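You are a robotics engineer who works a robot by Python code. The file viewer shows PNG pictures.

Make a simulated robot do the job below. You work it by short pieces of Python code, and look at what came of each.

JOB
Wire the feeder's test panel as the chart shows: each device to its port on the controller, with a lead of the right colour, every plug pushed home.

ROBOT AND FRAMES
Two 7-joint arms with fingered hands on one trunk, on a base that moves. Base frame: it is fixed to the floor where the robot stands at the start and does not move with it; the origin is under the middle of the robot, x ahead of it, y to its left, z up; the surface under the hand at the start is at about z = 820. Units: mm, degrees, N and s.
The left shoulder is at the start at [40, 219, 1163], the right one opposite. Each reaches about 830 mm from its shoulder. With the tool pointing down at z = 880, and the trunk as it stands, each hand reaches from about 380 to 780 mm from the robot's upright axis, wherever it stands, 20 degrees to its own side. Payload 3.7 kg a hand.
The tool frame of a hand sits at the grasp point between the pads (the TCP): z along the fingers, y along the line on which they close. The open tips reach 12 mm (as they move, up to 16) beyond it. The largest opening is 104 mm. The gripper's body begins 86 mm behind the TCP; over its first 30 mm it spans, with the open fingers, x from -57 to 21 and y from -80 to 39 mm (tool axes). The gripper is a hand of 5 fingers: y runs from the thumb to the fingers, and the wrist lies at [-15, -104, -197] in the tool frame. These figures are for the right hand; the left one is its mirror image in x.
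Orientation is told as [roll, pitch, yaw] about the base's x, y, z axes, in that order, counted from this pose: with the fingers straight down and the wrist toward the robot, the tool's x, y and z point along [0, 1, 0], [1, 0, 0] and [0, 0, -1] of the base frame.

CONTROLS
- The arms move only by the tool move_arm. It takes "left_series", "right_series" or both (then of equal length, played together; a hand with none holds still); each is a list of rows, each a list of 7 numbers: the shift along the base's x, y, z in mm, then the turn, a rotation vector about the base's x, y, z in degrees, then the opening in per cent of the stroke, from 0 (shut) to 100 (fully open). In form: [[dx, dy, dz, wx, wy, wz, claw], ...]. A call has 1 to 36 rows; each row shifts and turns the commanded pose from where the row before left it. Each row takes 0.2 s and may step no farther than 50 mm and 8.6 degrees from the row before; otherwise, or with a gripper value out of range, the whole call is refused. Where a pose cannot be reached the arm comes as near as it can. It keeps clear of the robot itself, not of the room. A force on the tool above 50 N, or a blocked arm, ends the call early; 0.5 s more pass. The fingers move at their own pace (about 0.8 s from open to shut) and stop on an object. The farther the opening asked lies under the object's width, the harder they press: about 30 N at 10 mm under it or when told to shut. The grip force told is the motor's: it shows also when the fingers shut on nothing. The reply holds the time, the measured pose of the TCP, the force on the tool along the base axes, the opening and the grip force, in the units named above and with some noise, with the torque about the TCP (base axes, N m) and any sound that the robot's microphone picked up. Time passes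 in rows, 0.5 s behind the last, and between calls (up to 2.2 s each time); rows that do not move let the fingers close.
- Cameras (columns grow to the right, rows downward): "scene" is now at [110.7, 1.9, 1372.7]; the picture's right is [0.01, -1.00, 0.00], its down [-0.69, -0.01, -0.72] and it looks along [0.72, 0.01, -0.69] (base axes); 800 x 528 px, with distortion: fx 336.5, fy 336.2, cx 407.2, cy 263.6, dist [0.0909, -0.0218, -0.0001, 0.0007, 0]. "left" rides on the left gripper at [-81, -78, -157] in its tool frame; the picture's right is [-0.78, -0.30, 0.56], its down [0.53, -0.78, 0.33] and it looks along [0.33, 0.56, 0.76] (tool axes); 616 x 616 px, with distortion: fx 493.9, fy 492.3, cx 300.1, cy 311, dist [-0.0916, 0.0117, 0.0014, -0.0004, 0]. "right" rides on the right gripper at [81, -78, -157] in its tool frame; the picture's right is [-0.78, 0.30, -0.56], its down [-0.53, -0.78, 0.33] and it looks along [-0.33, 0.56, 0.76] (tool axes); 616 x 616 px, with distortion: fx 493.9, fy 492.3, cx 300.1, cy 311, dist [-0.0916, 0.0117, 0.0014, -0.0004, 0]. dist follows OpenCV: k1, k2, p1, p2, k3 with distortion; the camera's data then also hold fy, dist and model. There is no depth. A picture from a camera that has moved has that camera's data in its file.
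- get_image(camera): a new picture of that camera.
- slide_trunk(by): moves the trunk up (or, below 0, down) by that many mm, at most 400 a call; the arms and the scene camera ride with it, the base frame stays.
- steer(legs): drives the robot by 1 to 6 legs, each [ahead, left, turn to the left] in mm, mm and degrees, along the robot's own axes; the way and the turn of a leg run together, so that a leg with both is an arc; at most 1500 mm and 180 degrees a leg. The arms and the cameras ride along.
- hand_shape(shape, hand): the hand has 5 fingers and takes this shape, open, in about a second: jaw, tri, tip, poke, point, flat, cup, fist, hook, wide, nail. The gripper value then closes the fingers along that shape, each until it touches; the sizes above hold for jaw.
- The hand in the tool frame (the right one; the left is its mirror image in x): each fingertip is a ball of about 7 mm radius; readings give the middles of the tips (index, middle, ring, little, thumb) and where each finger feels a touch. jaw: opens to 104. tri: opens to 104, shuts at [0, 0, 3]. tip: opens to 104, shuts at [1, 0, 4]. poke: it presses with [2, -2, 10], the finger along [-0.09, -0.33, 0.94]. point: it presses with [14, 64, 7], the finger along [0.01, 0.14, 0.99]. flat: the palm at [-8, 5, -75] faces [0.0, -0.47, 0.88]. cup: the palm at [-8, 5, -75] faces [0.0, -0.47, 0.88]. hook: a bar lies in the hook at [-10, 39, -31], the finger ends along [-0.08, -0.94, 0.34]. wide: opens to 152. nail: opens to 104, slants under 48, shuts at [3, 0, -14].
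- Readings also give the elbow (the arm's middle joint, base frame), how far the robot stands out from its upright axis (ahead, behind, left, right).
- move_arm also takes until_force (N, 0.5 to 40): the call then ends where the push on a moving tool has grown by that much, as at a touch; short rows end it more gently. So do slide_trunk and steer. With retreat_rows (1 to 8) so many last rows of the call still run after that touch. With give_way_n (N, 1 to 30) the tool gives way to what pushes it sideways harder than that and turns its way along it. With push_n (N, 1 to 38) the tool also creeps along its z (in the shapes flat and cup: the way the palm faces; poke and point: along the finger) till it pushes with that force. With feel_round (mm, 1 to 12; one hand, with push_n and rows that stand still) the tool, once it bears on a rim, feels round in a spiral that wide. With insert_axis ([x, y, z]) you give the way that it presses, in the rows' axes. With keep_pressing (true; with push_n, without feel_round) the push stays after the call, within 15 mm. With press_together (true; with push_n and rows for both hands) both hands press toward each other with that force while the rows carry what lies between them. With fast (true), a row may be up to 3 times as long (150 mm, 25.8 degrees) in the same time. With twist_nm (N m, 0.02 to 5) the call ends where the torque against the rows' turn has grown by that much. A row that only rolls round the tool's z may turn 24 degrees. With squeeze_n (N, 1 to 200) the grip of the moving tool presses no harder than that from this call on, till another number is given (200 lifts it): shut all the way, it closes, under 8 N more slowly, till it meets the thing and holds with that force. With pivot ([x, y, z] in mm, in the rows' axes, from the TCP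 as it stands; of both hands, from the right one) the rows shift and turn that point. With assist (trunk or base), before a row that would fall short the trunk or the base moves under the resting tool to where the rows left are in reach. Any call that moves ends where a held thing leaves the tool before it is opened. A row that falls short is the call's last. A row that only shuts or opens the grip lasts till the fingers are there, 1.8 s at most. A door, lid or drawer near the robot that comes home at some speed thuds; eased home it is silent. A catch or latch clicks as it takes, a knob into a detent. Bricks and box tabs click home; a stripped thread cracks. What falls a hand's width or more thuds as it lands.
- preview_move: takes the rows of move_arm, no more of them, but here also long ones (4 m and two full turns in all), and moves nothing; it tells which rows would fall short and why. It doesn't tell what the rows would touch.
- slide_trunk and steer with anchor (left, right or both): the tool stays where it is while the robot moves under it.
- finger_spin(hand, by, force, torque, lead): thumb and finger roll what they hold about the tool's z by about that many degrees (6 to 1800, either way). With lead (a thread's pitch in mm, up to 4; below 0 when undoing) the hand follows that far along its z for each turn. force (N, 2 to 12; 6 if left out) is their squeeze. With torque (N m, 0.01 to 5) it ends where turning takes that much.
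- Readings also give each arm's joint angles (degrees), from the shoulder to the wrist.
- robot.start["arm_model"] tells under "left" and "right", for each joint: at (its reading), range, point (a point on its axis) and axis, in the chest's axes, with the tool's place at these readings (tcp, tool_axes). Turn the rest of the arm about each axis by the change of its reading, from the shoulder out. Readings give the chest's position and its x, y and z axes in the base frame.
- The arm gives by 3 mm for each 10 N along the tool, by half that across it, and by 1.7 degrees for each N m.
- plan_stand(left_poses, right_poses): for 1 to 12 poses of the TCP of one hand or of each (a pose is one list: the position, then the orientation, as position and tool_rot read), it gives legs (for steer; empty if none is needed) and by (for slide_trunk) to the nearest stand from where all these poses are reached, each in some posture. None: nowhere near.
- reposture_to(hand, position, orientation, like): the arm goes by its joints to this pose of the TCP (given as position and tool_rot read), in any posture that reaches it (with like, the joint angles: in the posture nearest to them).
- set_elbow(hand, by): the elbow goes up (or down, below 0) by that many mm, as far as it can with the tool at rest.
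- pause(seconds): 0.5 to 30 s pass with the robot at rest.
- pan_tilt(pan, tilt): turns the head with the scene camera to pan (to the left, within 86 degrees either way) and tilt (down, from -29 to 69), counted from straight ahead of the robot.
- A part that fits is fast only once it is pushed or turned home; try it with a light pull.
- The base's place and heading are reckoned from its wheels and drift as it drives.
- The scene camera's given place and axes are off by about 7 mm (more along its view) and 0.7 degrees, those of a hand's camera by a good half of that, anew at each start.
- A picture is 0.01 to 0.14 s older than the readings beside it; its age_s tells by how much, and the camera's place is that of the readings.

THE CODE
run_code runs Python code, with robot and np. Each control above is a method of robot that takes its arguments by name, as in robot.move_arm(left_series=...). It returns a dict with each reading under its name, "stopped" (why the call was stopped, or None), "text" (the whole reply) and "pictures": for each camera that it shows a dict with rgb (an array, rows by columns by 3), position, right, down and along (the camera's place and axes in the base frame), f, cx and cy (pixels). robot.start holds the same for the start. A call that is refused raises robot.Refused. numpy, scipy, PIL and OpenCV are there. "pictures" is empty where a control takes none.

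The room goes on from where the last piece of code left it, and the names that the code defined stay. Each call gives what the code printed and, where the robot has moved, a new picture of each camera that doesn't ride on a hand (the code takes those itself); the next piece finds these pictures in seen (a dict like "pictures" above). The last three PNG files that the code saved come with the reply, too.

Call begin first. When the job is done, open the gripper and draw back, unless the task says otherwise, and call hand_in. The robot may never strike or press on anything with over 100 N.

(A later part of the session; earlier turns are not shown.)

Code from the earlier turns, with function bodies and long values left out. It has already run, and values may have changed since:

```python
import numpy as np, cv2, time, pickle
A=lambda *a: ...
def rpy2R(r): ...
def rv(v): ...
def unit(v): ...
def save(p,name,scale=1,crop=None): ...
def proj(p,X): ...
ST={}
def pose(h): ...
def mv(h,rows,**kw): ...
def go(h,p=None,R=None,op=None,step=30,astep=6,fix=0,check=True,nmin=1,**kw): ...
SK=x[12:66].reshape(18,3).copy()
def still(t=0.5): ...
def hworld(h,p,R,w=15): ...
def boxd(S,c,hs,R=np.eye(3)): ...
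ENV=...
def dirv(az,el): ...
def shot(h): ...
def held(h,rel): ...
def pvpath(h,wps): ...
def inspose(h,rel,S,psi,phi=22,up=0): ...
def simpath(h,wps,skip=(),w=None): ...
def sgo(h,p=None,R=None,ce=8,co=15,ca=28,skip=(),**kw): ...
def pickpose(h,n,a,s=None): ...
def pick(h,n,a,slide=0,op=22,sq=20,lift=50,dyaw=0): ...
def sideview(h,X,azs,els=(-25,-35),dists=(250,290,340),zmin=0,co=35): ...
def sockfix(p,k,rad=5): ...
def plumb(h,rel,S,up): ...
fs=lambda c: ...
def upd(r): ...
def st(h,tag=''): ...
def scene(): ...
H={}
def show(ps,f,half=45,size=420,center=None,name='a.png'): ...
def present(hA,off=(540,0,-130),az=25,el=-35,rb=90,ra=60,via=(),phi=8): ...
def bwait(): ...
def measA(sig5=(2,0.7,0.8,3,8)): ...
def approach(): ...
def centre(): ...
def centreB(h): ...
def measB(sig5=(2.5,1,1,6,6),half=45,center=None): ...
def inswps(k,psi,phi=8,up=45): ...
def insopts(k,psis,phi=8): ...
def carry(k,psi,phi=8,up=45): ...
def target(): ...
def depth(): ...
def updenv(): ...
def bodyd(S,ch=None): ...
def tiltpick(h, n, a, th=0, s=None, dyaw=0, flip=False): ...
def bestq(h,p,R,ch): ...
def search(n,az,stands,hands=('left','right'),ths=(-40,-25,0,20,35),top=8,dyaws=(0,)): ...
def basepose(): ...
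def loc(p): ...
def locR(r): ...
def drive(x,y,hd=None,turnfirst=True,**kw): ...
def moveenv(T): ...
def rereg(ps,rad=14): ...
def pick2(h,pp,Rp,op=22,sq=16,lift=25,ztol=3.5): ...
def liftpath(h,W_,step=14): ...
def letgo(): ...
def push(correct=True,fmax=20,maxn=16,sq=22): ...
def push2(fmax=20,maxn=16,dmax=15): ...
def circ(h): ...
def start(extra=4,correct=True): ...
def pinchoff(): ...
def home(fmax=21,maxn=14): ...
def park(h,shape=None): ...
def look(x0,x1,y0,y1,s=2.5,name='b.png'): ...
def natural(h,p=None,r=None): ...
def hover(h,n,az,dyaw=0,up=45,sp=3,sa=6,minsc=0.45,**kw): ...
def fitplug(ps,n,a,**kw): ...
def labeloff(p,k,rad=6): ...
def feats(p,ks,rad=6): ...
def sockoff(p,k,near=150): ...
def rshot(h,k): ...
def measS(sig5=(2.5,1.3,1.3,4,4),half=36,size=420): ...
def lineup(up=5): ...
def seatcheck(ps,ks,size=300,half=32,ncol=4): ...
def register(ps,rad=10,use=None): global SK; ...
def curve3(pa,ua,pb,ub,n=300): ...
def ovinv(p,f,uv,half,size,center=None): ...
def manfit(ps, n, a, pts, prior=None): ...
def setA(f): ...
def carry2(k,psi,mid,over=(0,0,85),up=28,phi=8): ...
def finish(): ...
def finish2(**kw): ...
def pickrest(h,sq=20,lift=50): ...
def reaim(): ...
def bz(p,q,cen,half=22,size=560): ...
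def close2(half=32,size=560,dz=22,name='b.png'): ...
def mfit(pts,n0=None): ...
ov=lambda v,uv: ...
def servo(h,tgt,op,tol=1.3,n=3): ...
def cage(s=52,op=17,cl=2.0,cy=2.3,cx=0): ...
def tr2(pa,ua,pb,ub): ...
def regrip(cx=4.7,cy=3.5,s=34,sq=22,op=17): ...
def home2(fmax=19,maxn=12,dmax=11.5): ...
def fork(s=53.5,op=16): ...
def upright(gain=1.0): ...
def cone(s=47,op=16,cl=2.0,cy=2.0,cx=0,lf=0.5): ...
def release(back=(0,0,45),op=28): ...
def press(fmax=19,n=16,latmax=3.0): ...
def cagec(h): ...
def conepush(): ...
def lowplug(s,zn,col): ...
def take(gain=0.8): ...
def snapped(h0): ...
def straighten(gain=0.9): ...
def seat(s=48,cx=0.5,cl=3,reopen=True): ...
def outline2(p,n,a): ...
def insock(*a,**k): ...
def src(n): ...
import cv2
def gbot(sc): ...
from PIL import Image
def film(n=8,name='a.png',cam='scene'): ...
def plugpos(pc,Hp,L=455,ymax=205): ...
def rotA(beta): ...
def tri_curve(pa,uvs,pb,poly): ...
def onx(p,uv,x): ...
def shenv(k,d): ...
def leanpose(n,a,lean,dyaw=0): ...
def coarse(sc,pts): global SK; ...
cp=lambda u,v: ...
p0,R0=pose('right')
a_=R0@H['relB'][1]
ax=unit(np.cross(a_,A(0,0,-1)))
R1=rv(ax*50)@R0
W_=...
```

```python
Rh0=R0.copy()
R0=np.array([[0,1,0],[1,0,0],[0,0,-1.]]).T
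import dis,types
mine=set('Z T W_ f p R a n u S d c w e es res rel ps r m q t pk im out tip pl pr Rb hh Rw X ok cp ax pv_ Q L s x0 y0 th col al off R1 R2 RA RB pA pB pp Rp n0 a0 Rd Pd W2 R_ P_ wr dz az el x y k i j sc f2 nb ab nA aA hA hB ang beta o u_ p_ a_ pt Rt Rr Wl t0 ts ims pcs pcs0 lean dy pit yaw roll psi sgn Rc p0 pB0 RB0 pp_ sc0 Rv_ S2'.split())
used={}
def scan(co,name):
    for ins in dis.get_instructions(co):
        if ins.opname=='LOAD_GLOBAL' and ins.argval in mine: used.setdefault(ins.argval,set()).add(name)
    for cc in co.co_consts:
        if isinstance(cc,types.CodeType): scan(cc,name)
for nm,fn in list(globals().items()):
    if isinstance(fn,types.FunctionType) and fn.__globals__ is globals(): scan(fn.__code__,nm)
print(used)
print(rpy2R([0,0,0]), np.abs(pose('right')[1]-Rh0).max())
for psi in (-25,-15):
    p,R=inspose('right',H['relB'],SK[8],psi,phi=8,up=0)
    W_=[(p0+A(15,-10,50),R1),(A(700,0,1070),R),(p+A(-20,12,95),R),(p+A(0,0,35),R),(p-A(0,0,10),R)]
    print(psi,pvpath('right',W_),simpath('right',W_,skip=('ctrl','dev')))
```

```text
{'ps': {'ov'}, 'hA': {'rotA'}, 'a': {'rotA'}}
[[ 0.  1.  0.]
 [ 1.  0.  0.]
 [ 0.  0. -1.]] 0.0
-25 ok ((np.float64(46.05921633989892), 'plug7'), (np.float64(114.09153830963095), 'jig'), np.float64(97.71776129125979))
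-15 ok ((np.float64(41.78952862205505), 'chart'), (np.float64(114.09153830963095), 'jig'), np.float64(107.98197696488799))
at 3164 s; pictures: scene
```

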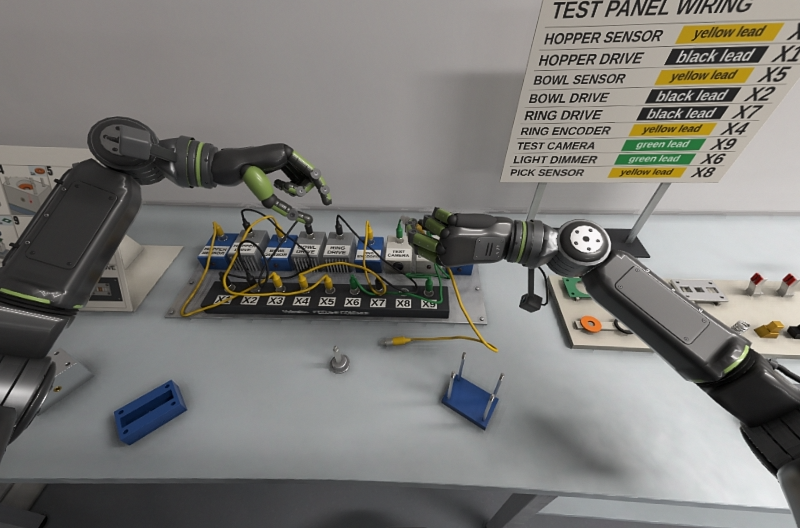

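```python
H['k']=8
p,R=inspose('right',H['relB'],SK[8],-20,phi=8,up=0)
W_=[(p0+A(15,-10,50),R1),(A(700,0,1070),R),(p+A(-20,12,95),R),(p+A(0,0,40),R)]
for w in W_: sgo('right',*w,step=14,astep=5,skip=('ctrl','dev')); st('right')
sideview('left',SK[8]+A(0,0,30),[-40,-25,-55,-70],els=(-25,-35),zmin=960,dists=(290,340,400))
measS(half=48,size=460)
```

```text
[660.5, 59.7, 1092.7] [-0.2, 0.3, -0.1] w 9.8 gf 14.7 [[6.0, 7.8, 3.2], [-5.2, 5.0, 4.3], [-0.4, -5.6, 2.2]] 
 [702.8, -0.3, 1070.0] [0.2, -0.2, -0.7] w 9.8 gf 15.1 [[4.9, 7.6, 2.6], [-4.6, 5.5, 5.3], [-1.8, -6.4, 1.9]] 
 [777.4, -30.4, 1000.9] [-0.4, -1.0, 0.0] w 9.8 gf 14.9 [[4.6, 6.9, 2.9], [-5.7, 5.0, 4.2], [-1.0, -6.3, 2.3]] 
 [795.4, -43.0, 945.2] [0.3, -0.7, 0.2] w 9.8 gf 14.6 [[5.7, 6.4, 3.0], [-5.4, 4.9, 5.0], [-0.6, -6.4, 2.3]] 
view 340 -55 -35 0
reg [0. 0.] 0 [ 2.04 -0.15] 1 inB [ 0.65  0.34 37.71] [-0.02 -0.08  1.  ] 0.43 nose-sock [-0.47 -0.66 42.89] axis [ 0.05  0.02 -1.  ]
at 3180 s; pictures: scene, a.png
```

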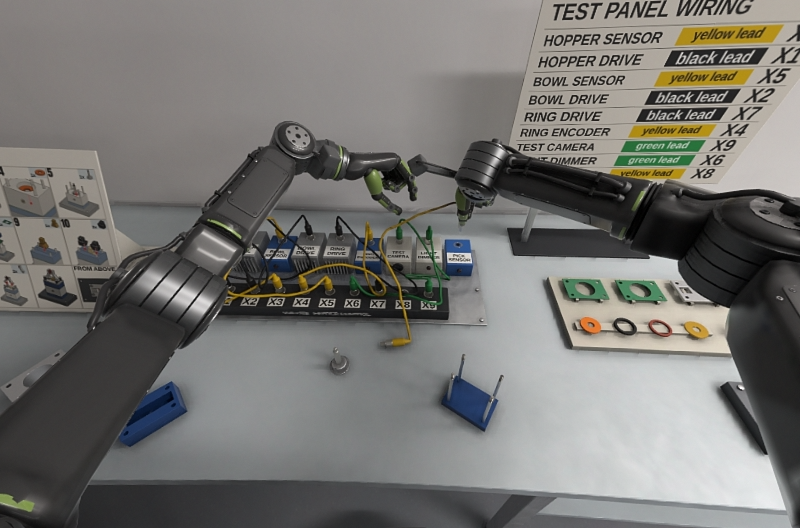

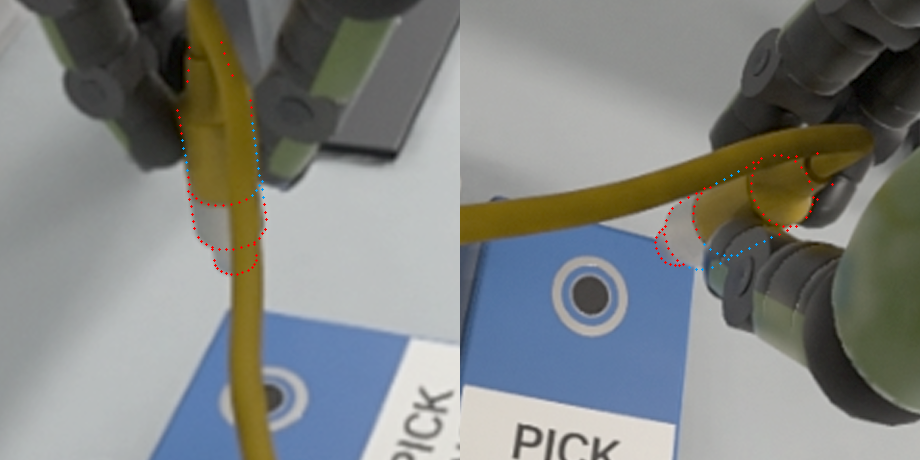

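```python
p,R=pose('left'); sgo('left',p+A(-25,35,15),R)
ok=sideview('left',SK[8]+A(0,0,25),[-35,-25,-78,-15],els=(-25,-35),zmin=955,dists=(340,400,450))
measS(half=48,size=460)
```

```text
view 400 -35 -25 0
reg [0.34 1.37] 2 [ 0.72 -0.52] 1 inB [-0.35 -1.   37.94] [-0.03 -0.08  1.  ] 0.47 nose-sock [-0.36 -0.36 42.54] axis [ 0.04  0.02 -1.  ]
at 3184 s; pictures: scene, a.png
```

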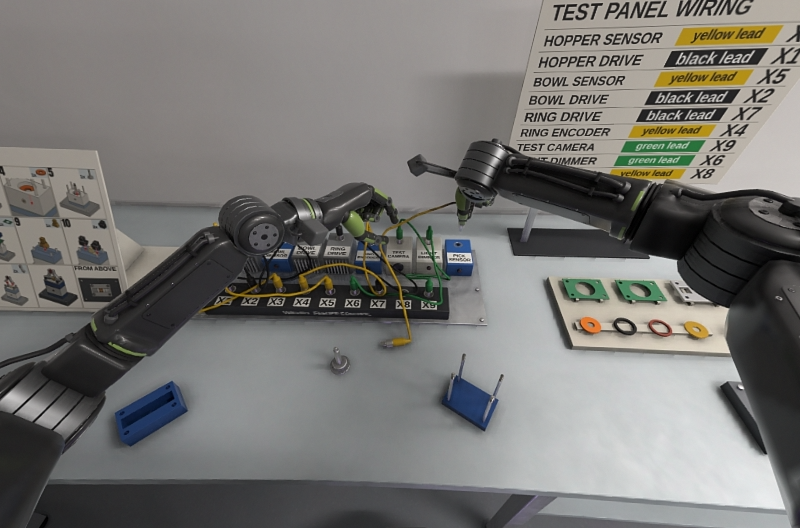

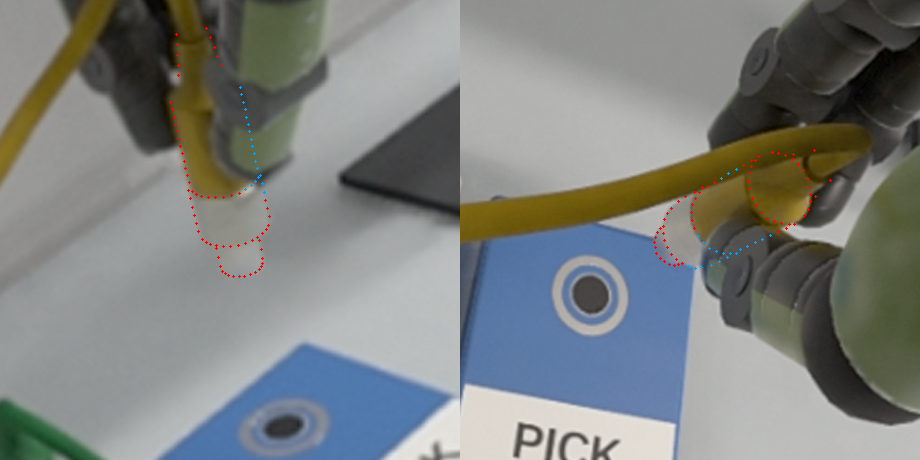

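```python
lineup(up=16)
lineup()
```

```text
reg [0.35 1.39] 2 [1.96 0.21] 1 inB [ 1.26  0.74 38.  ] [-0.02 -0.06  1.  ] 0.44 nose-sock [ 0.64  0.87 15.35] axis [ 0.03  0.01 -1.  ]
 [797.4, -41.7, 918.5] [0.02, -0.01, -0.67] w 9.8 gf 14.8 [[5.3, 7.3, 2.9], [-4.5, 5.2, 4.2], [-1.1, -6.0, 1.8]] 
reg [0.25 1.71] 1 [0. 0.] 0 inB [-1.06 -0.05 37.87] [-0.03 -0.07  1.  ] 0.5 nose-sock [ 1.22 -0.69  5.18] axis [-0.02 -0.01 -1.  ]
 [798.5, -41.6, 908.4] [-0.06, 0.01, -0.07] w 9.8 gf 14.9 [[5.9, 7.5, 2.6], [-5.4, 4.9, 5.6], [-1.1, -5.9, 1.8]]
at 3187 s; pictures: scene, a.png
```

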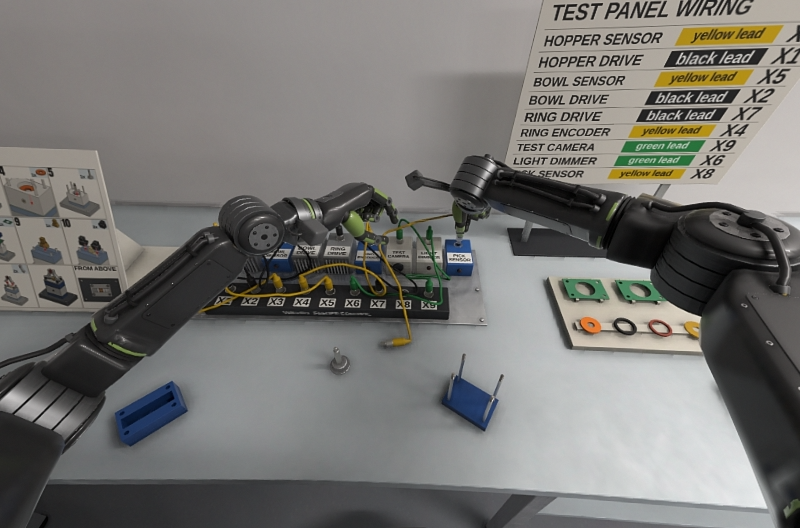

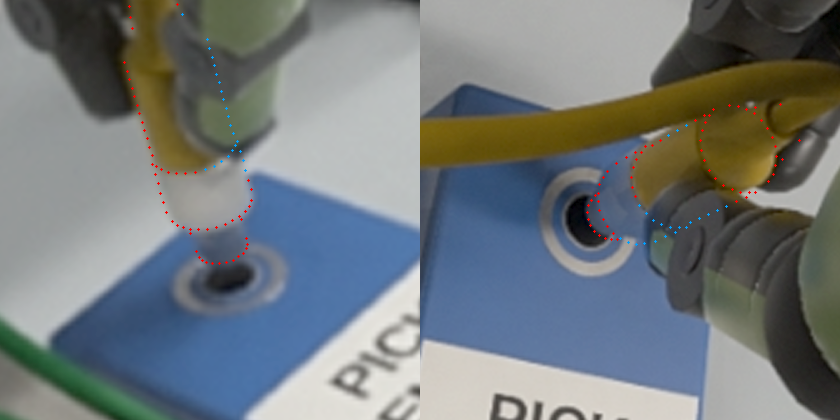

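```python
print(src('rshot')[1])
ps=[shot('left'),shot('right')]
out=[]
for p_ in ps:
    c=np.ravel(proj(p_,SK[8])); s=10; x0,y0=int(c[0])-32,int(c[1])-36
    im=cv2.resize(p_['rgb'][y0:y0+64,x0:x0+64],None,fx=s,fy=s,interpolation=cv2.INTER_CUBIC).copy()
    for r_ in (4.6,9.8):
        for t in range(0,360,15):
            u_=np.ravel(proj(p_,SK[8]+r_*dirv(t,0))); cv2.circle(im,(int((u_[0]-x0+0.5)*s),int((u_[1]-y0+0.5)*s)),2,(0,255,0),-1)
    n_,a_=held('right',H['relB'])
    for t in range(0,360,15):
        u_=np.ravel(proj(p_,n_+4.3*dirv(t,0))); cv2.circle(im,(int((u_[0]-x0+0.5)*s),int((u_[1]-y0+0.5)*s)),2,(255,0,0),-1)
    out.append(im)
save(np.hstack(out),'a.png'); print(n_-SK[8])
```

```text
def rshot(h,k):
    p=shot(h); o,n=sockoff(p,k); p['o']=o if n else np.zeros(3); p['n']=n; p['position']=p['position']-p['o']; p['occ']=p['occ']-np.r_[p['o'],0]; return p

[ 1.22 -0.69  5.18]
at 3187 s; pictures: a.png
```

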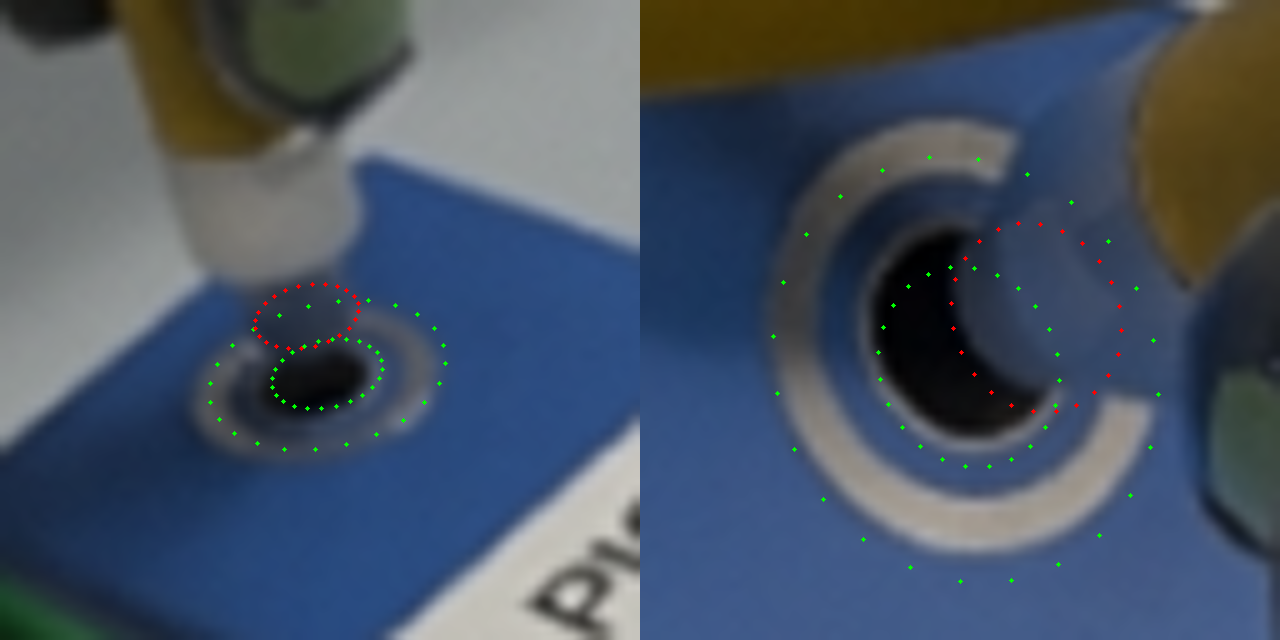

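```python
def jac(p_,X_): return np.array([np.ravel(proj(p_,X_+e_))-np.ravel(proj(p_,X_)) for e_ in np.eye(3)]).T
J_=np.vstack([jac(ps[0],SK[8]),jac(ps[1],SK[8])]); dl=np.linalg.lstsq(J_,A([-0.1,-0.1,1.5,1.2]),rcond=None)[0]
err=n_-SK[8]+dl; print(dl,err)
mv('right',[[-err[0],-err[1],0,0,0,0,2.5],[0,0,0,0,0,0,2.5]])
start(extra=2,correct=False)
```

```text
[-0.47 -0.37  0.44] [ 0.74 -1.06  5.62]
1.5:[-0.1, -0.5, 1.4] 2.9:[0.6, -1.2, 3.0] 3.7:[-0.1, -0.0, 3.4] 5.2:[-0.4, -0.3, 6.0] 5.0:[-0.0, -0.3, 7.4] 7.4:[-0.3, -0.6, 9.4]
 [798.1, -42.1, 895.8] [-0.3, -0.64, 9.37] w 8.1 gf 18.2 [[6.9, 7.1, 2.6], [-5.5, 3.7, 5.9], [0.0, -7.3, 2.8]] 
in socket: depth 5.0 axis [-0.   -0.05 -1.  ] 0.59 1 0
at 3195 s; pictures: scene, a.png
```

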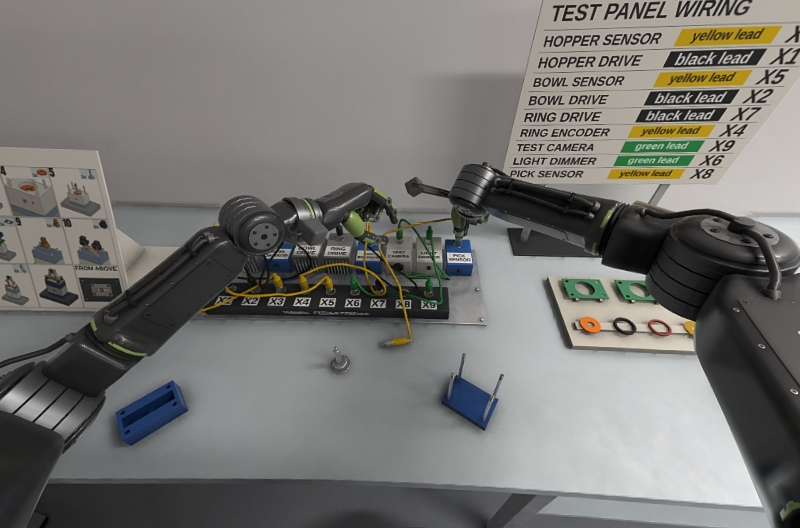

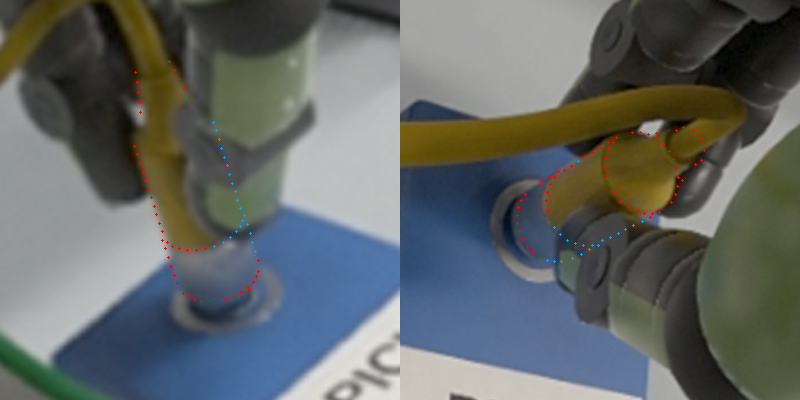

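```python
print(seat())
```

```text
in socket: depth 5.5 axis [-0.02 -0.   -1.  ] 0.59 1 0
placed [797.4, -42.2, 911.8] [-0.7, 0.0, 0.5] w 15.5 gf 0.2 [] 
   tgt [797.58 -41.58 911.26]
10% [797.3, -42.2, 911.8] [-0.15, -0.05, -0.3] w 9.8 gf 0.0 [] 
    [[8.2, 12.4, 4.1], [-9.6, 12.1, 4.3], [0.0, -12.5, 2.8]]
6% [797.2, -42.1, 912.0] [-0.48, -0.16, 0.38] w 8.4 gf 6.1 [[4.0, 4.5, 4.8], [-5.3, 5.9, 10.2], [1.3, -3.1, 3.9]] 
    [[8.0, 8.2, 2.6], [-9.2, 8.3, 4.1], [0.3, -6.5, 1.4]]
3% [798.9, -42.2, 913.2] [-0.09, 0.2, 1.66] w 5.7 gf 9.2 [[4.9, 5.0, 5.5], [-4.6, 6.8, 10.8], [0.8, -2.0, 3.3]] 
    [[9.5, 7.1, 2.7], [-9.2, 8.3, 4.1], [1.2, -6.8, 1.7]]
in socket: depth 5.7 axis [-0.09  0.06 -0.99] 0.64 1 0
moved [-3.7  2.4  0. ] [795.5, -39.4, 912.8] [0.92, -1.32, 2.89] w 5.2 gf 6.8 [[4.9, 5.2, 5.4], [-4.2, 6.7, 10.4], [2.1, 0.1, 2.9]] 
  >> heard snap
912.4:[0.2, -0.6, 5.3] 912.4:[0.5, -1.1, 6.3] 912.1:[0.9, -0.5, 10.1] 912.6:[0.6, 0.0, 11.5] 907.2:[0.8, -0.2, 10.5] 907.1:[1.3, -0.3, 11.0] 906.9:[0.6, -0.1, 12.7] 907.0:[0.4, -0.8, 16.1]
 [797.1, -41.2, 907.0] [0.44, -0.84, 16.08] w 5.0 gf 6.8 [[7.1, 4.8, 7.6], [-6.3, 6.5, 9.9], [0.4, -1.7, 3.8]] 
SNAP
True
at 3213 s; pictures: scene, a.png, b.png
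```

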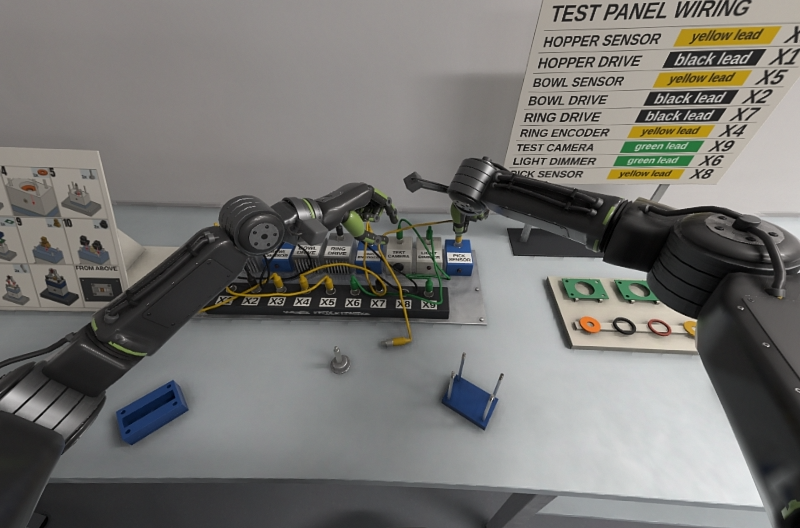

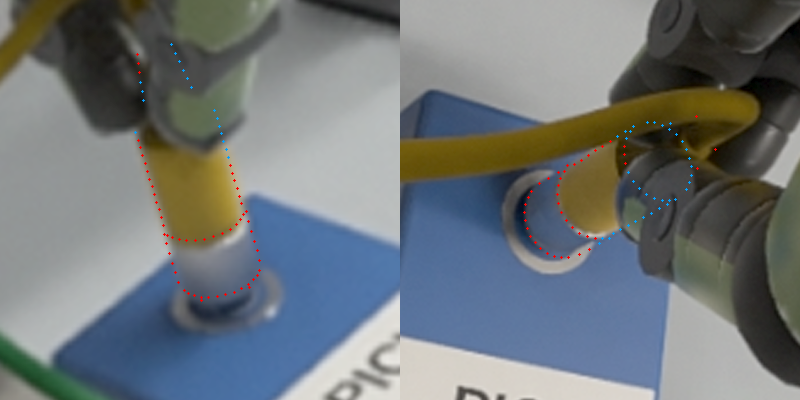

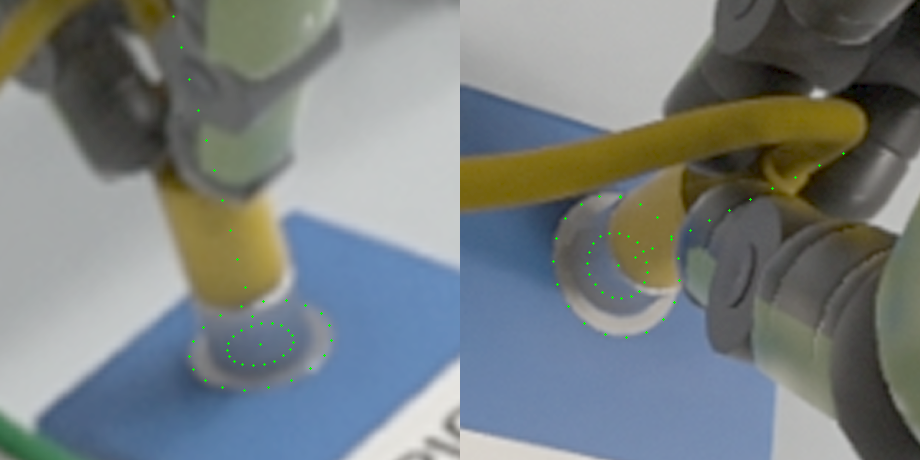

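```python
H.pop('s',None)
release(back=(-6,-8,55),op=26)
p,R=pose('right'); go('right',p+A(-25,0,45),step=12)
p,R=pose('left'); go('left',p+A(-10,15,55),step=12)
park('right'); park('left')
sc=look(480,760,-60,280,s=2.5)
```

```text
away [790.4, -47.5, 959.9] [0.5, 0.5, 1.2] w 27.4 gf 0.1 [] 
in socket: depth 9.7 axis [-0.01 -0.05 -1.  ] 0.63 1 0
at 3230 s; pictures: scene, a.png, b.png
```

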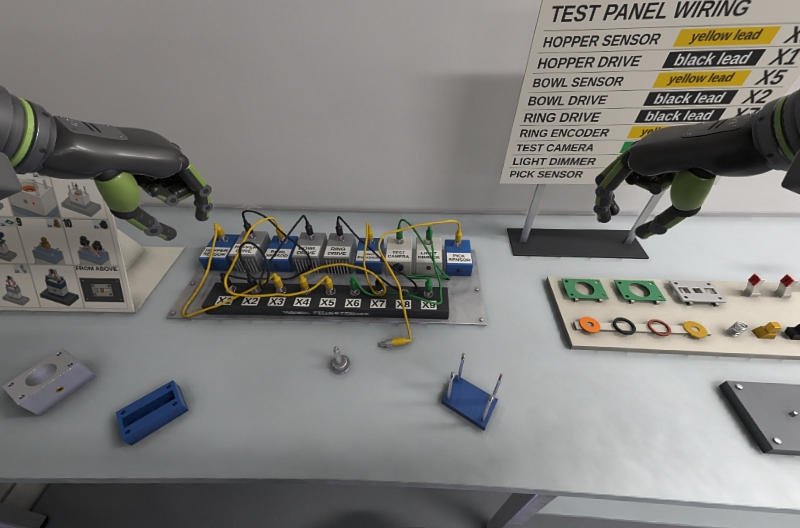

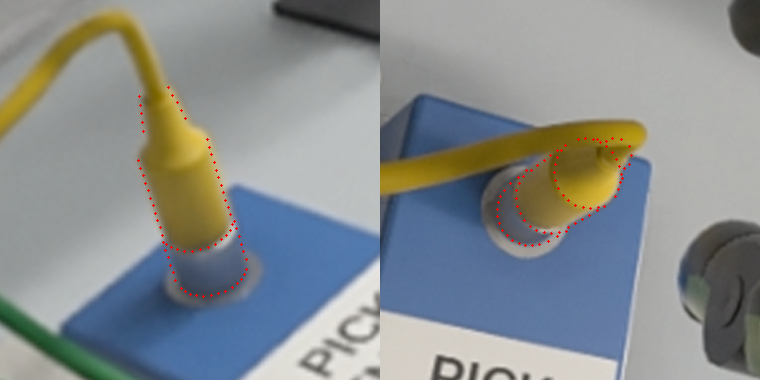

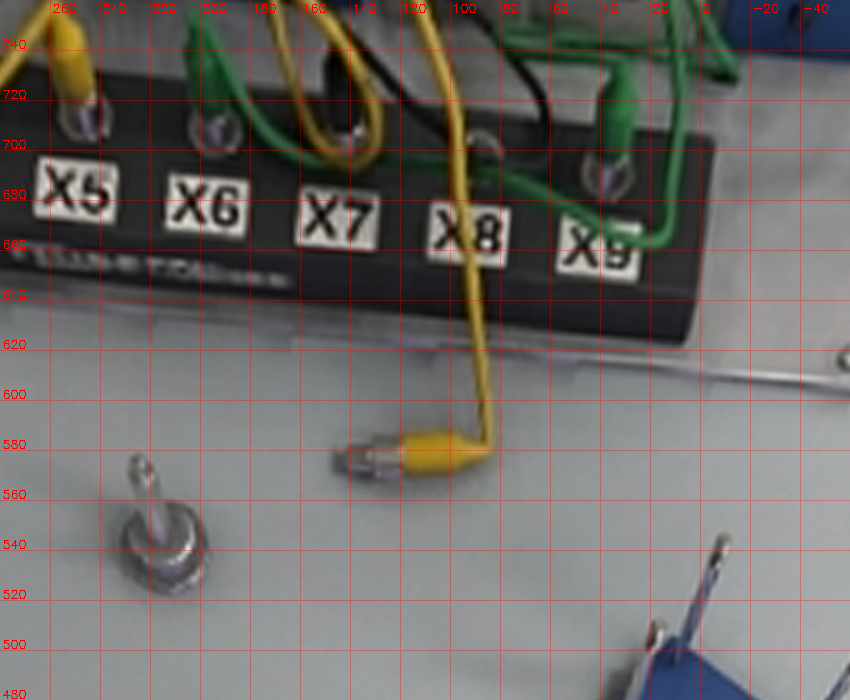

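```python
PL=hover('left',(576,147),93)
pp,Rp=pickpose('left',*PL); print(simpath('left',[(pp,Rp)],skip=('table',)),ST['left_elbow'])
```

```text
plug [577.03 142.47 827.5 ] [92.6  0. ] 0.61
((np.float64(15.067329470774006), 'ctrl'), (np.float64(116.34258693835366), 'spindle'), np.float64(178.24383263608294)) [484.6, 429.8, 1076.7]
at 3235 s; pictures: scene, h.png
```

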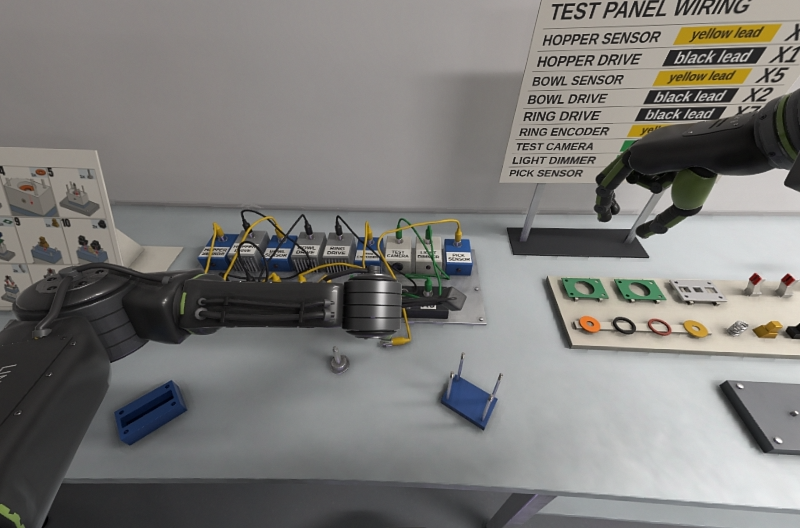

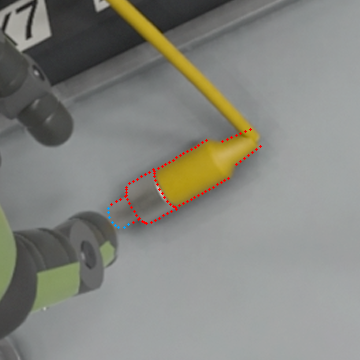

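```python
pick('left',*PL,sq=20)
present('left')
```

```text
touch True 832.2 [[-3.3, 20.9, 11.8], None, None, None, None]
left p [580.0, 124.9, 832.4] rot [0.1, 0.5, 2.5] F [0.1, 0.5, 1.4] w 8.4 gf 19.8 q [69, 23, -93, 112, 32, -91, 97] stop None
[[-2.6, 6.7, 4.2], None, None, None, [0.4, -8.3, 1.8]]
left p [578.0, 124.3, 882.3] rot [0.1, 0.5, 2.5] F [-0.1, -0.1, 0.1] w 8.4 gf 20.0 q [73, 24, -88, 116, 37, -97, 96] stop None
[[-1.6, 6.1, 3.3], None, None, None, [-1.1, -7.8, 2.6]]
inA [13.95 -0.64  3.37] [ 1.    0.02 -0.01] 0.65 off [-0.07 -0.24 -0.85] inB [62.55  3.66 40.57] [-0.16 -0.02  0.99]
at 3251 s; pictures: scene, a.png
```

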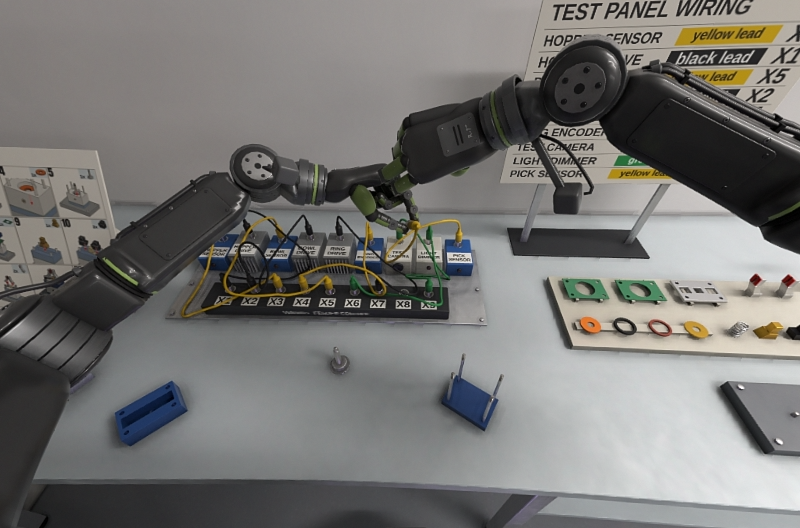

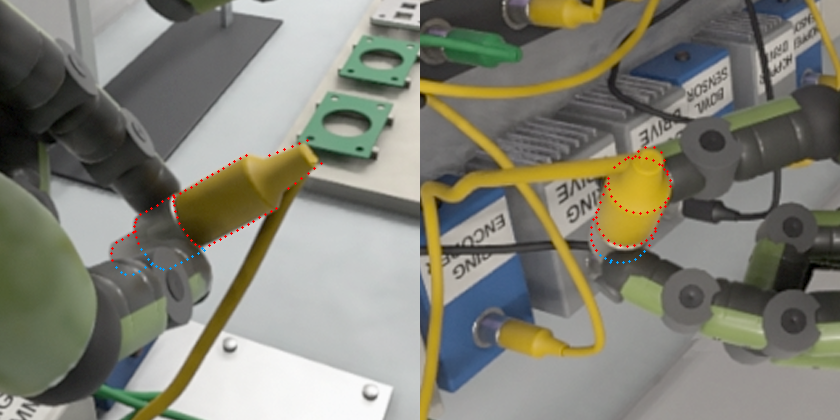

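```python
approach()
```

```text
inA [14.08  0.12  4.31] [1.   0.04 0.  ] 0.62 off [ 0.49 -0.5  -0.43] inB [ 0.4  -0.3   6.78] [-0.14 -0.02  0.99]
at 3255 s; pictures: scene, a.png
```

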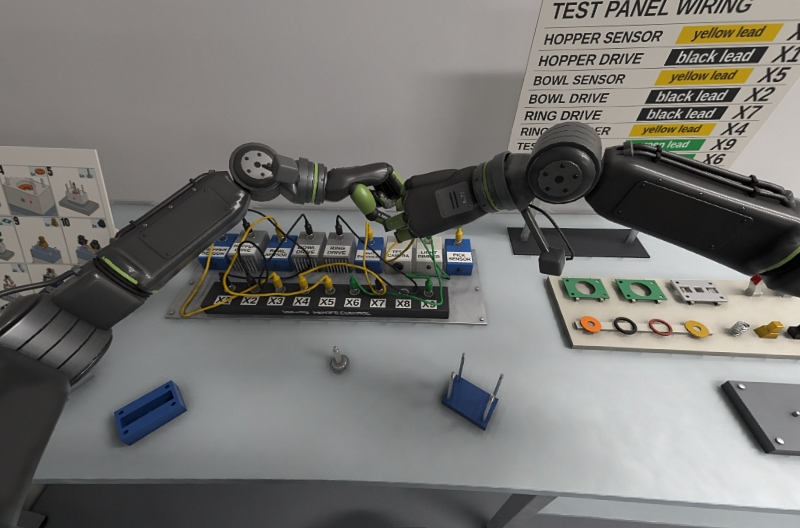

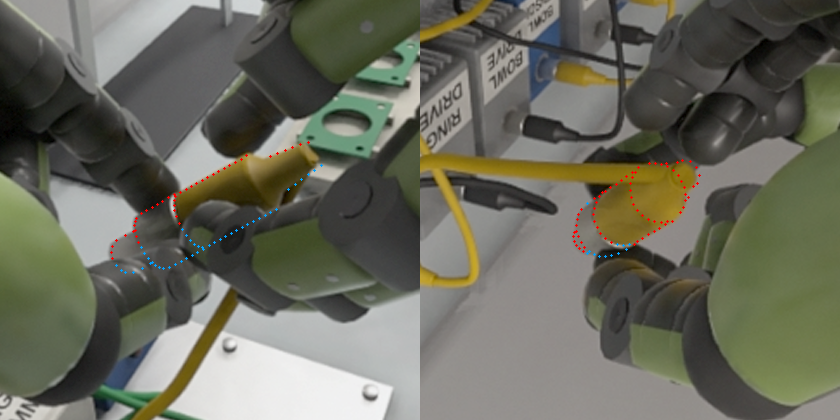

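```python
take()
insopts(16,[-30,-15,0,15,30])
```

```text
2.5% [642.5, 73.6, 1053.5] [-0.41, -0.17, 0.83] w 7.6 gf 11.0 [[7.2, 6.5, 4.3], [-4.9, 3.7, 7.2], [1.7, -6.0, 3.5]] 
    [[8.5, 11.3, 5.4], [-9.3, 6.1, 2.3], [-0.2, -11.5, 1.1]]
alone [642.6, 73.9, 1053.3] [0.3, -0.7, -0.7] w 1.9 gf 0.2 [[6.8, 5.6, 4.2], [-4.0, 3.7, 3.6], [0.9, -6.7, 4.1]] 
    [[8.5, 9.5, 4.9], [-8.7, 6.8, 4.0], [-0.9, -12.9, 4.4]]
inB [-4.17 -0.79 39.81] [-0.13 -0.04  0.99] 0.55 off [1.54 0.16 0.82]
-30 hand 9 plug17 arm 88 posts other 10 ok
-15 hand 9 plug17 arm 78 posts other 40 ok
0 hand 10 plug17 arm 92 posts other 70 ok
15 hand 16 plug17 arm 101 posts other 83 ok
30 hand 16 plug17 arm 113 posts other 82 ok
at 3264 s; pictures: scene, a.png
```

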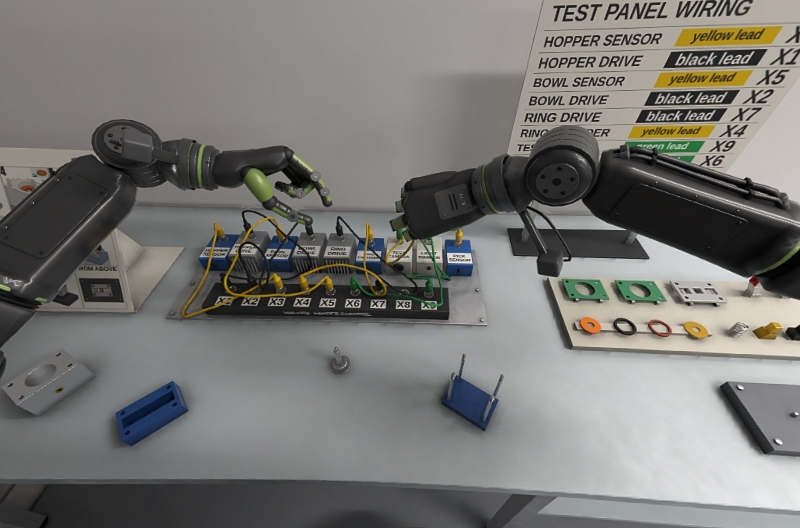

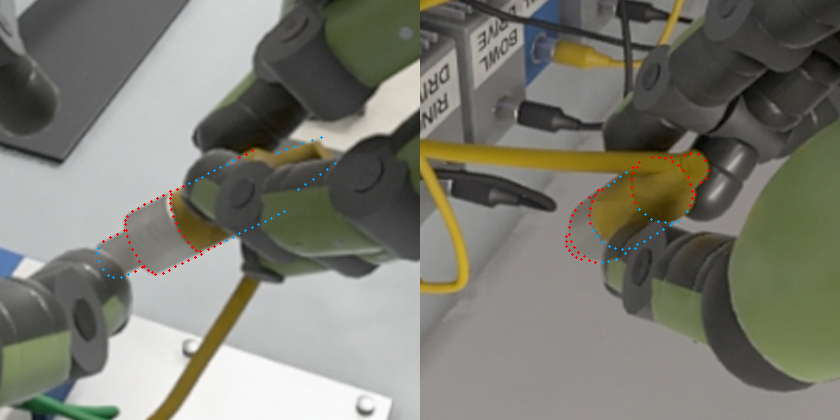

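```python
H['k']=16; p,R=inspose('right',H['relB'],SK[16],20,phi=8,up=0); H['pI']=(p,R)
W_=[(A(640,80,1050),R),(p+A(-15,0,100),R)]
print(pvpath('right',W_),simpath('right',W_))
for w in W_: sgo('right',*w,step=12,astep=4,skip=('ctrl','dev'))
st('right')
sideview('left',SK[16]+A(0,0,35),[-70,-55,-40,-25],els=(-35,-25,-45),zmin=960,dists=(340,400))
pl,pr=shot('left'),shot('right'); sc=scene()
def crop(p_,X_,half=110,s=3):
    c=np.ravel(proj(p_,X_)); x0,y0=int(c[0])-half,int(c[1])-half
    im=np.array(Image.fromarray(p_['rgb']).crop((x0,y0,x0+2*half,y0+2*half)).resize((2*half*s,2*half*s),Image.LANCZOS)); print('origin',x0,y0,'scale',s); return im
save(np.hstack([crop(pl,SK[16]+A(0,0,30)),crop(pr,SK[16]+A(0,0,30))]),'a.png')
```

```text
ok ((np.float64(84.87842525277071), 'plug17'), (np.float64(199.90149702982671), 'posts'), np.float64(87.07209098597096))
 [658.9, 90.3, 993.4] [-0.1, 1.0, -0.1] w 1.9 gf 0.2 [[7.4, 5.9, 4.8], [-4.4, 4.5, 5.2], [1.2, -6.6, 4.3]] 
view 340 -70 -35 0
origin 285 250 scale 3
origin 104 323 scale 3
at 3273 s; pictures: scene, a.png
```

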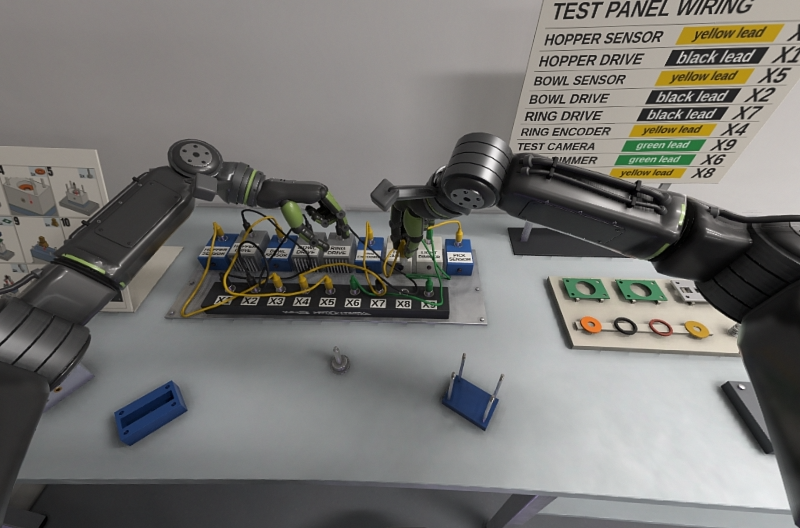

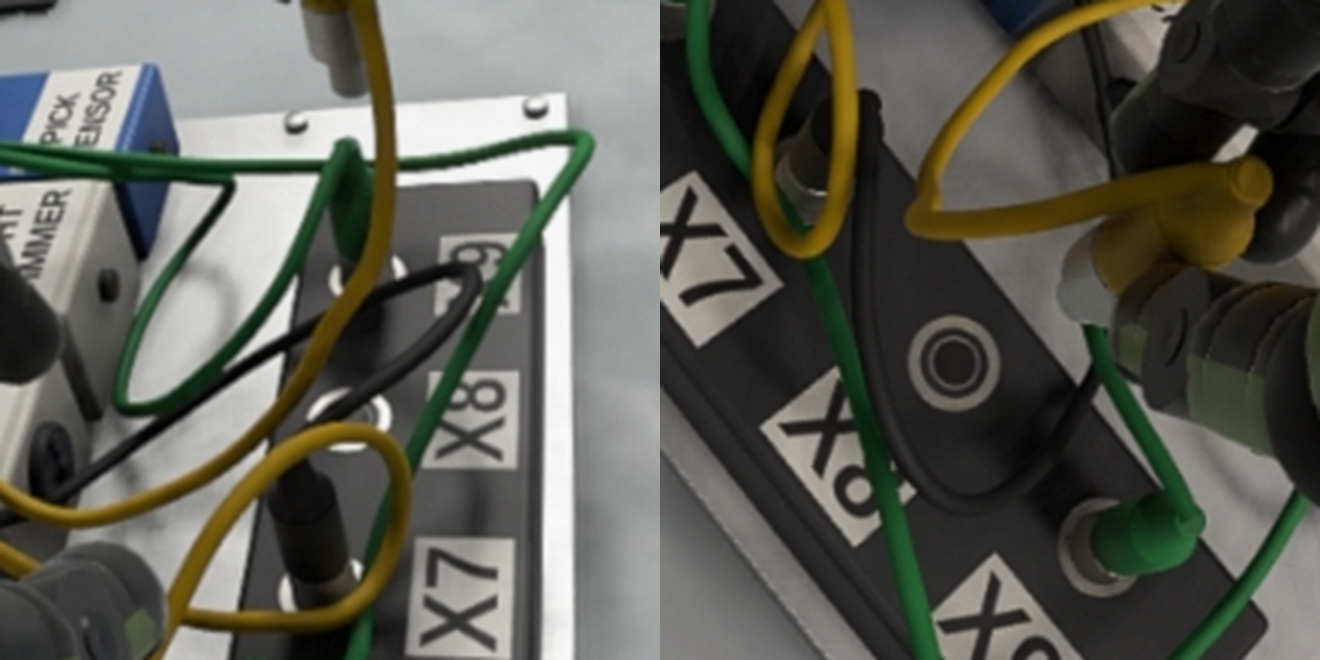

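```python
Lc=lambda u,v:(285+u/3,250+v/3); Rc_=lambda u,v:(104+(u-660)/3,323+v/3)
print('socket',SK[16])
print('black near strand'); tri_curve(pr,[Rc_(*x) for x in [(862,230),(868,340),(888,425),(920,483),(965,505)]],pl,[Lc(*x) for x in [(290,465),(330,415),(400,368),(455,320),(475,280),(460,268)]])
print('black far strand'); tri_curve(pr,[Rc_(*x) for x in [(1000,495),(1040,460),(1075,410),(1098,372),(1108,150)]],pl,[Lc(*x) for x in [(475,280),(450,268),(380,292),(300,330),(200,395),(60,500)]])
print('green'); tri_curve(pr,[Rc_(*x) for x in [(815,270),(850,370),(880,470),(910,580)]],pl,[Lc(*x) for x in [(360,640),(385,510),(430,415),(480,320),(540,220),(588,145)]])
print('own'); tri_curve(pr,[Rc_(*x) for x in [(1100,205),(1000,222),(925,222),(945,140),(1020,50)]],pl,[Lc(*x) for x in [(365,0),(385,150),(375,260),(330,335),(270,430),(180,490),(80,520),(0,490)]])
```

```text
socket [674.05  90.82 855.07]
black near strand
(171.33333333333331, 399.6666666666667) [664. 122. 898.] 0.1
(173.33333333333331, 436.3333333333333) [652. 107. 894.] 0.4
(180.0, 464.66666666666663) [642.  94. 901.] 0.3
(190.66666666666669, 484.0) [647.  80. 874.] 0.3
(205.66666666666669, 491.33333333333337) [657.  67. 851.] 0.1
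black far strand
(217.33333333333331, 488.0) [655.  67. 876.] 0.2
(230.66666666666669, 476.33333333333337) [669.  64. 868.] 0.6
(242.33333333333334, 459.66666666666663) [685.  64. 860.] 0.4
(250.0, 447.0) [699.  64. 851.] 0.2
(253.33333333333334, 373.0) [746.  97. 843.] 0.3
green
(155.66666666666666, 413.0) [666. 124. 861.] 0.9
(167.33333333333334, 446.3333333333333) [677. 102. 800.] 0.2
(177.33333333333331, 479.66666666666663) [642.  88. 878.] 0.4
(187.33333333333331, 516.3333333333334) [630.  71. 884.] 0.2
own
(250.66666666666666, 391.3333333333333) [746.  87. 820.] 0.4
(217.33333333333331, 397.0) [705. 104. 857.] 0.4
(192.33333333333331, 397.0) [668. 115. 912.] 0.2
(199.0, 369.6666666666667) [697. 125. 883.] 0.3
(224.0, 339.6666666666667) [732. 129. 870.] 0.2
at 3273 s; pictures: none, as the robot has not moved
```

```python
p,R=H['pI']
go('right',p+A(0,0,48),R,step=8,until_force=3); print(ST['stopped']); still(); st('right')
sideview('left',SK[16]+A(0,0,25),[-35,-45,-25],els=(-25,-35),zmin=950,dists=(290,340,400))
measS(half=50,size=520)
```

```text
None
 [673.9, 90.9, 942.9] [0.08, 0.07, 0.24] w 1.9 gf 0.9 [[7.0, 6.2, 4.9], [-3.6, 3.8, 4.2], [1.2, -7.0, 3.4]] 
view 340 -35 -25 25
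reg [0.28 0.26] 4 [-0.24 -0.61] 3 inB [-3.94 -1.84 40.26] [-0.13 -0.05  0.99] 0.5 nose-sock [-0.52  1.62 47.34] axis [-0.01 -0.01 -1.  ]
at 3278 s; pictures: scene, a.png
```

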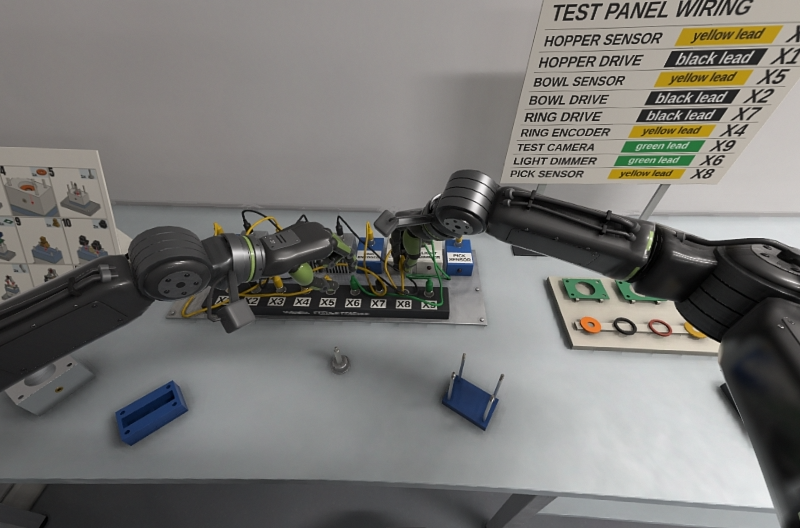

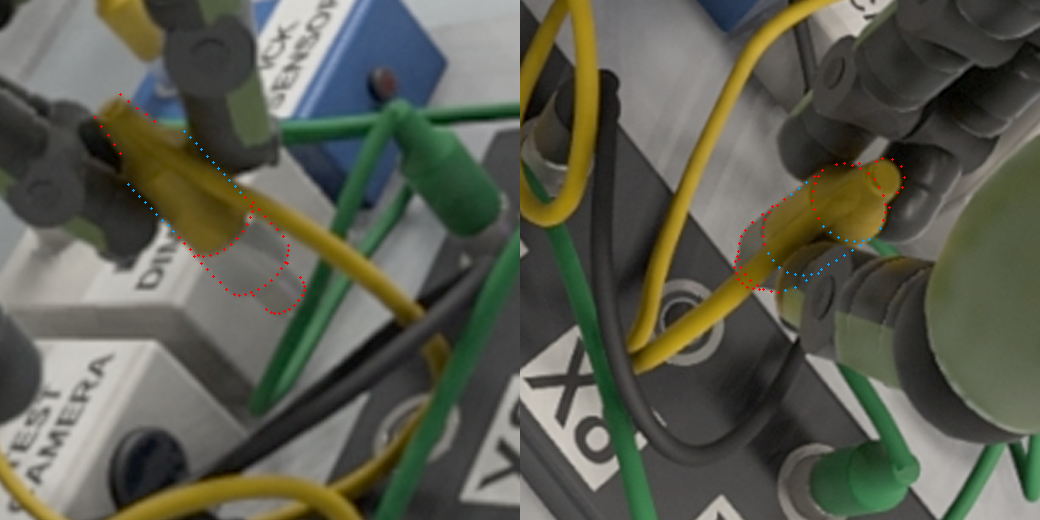

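```python
lineup(up=22)
```

```text
reg [0.35 0.2 ] 5 [0.49 0.19] 3 inB [-2.21 -0.97 39.53] [-0.12 -0.05  0.99] 0.5 nose-sock [-0.27 -0.92 22.35] axis [-0.    0.01 -1.  ]
 [674.2, 86.9, 916.9] [0.08, 0.01, -0.77] w 1.9 gf 0.2 [[6.9, 5.7, 5.1], [-4.1, 4.6, 4.9], [1.1, -6.7, 4.0]]
at 3280 s; pictures: scene, a.png
```

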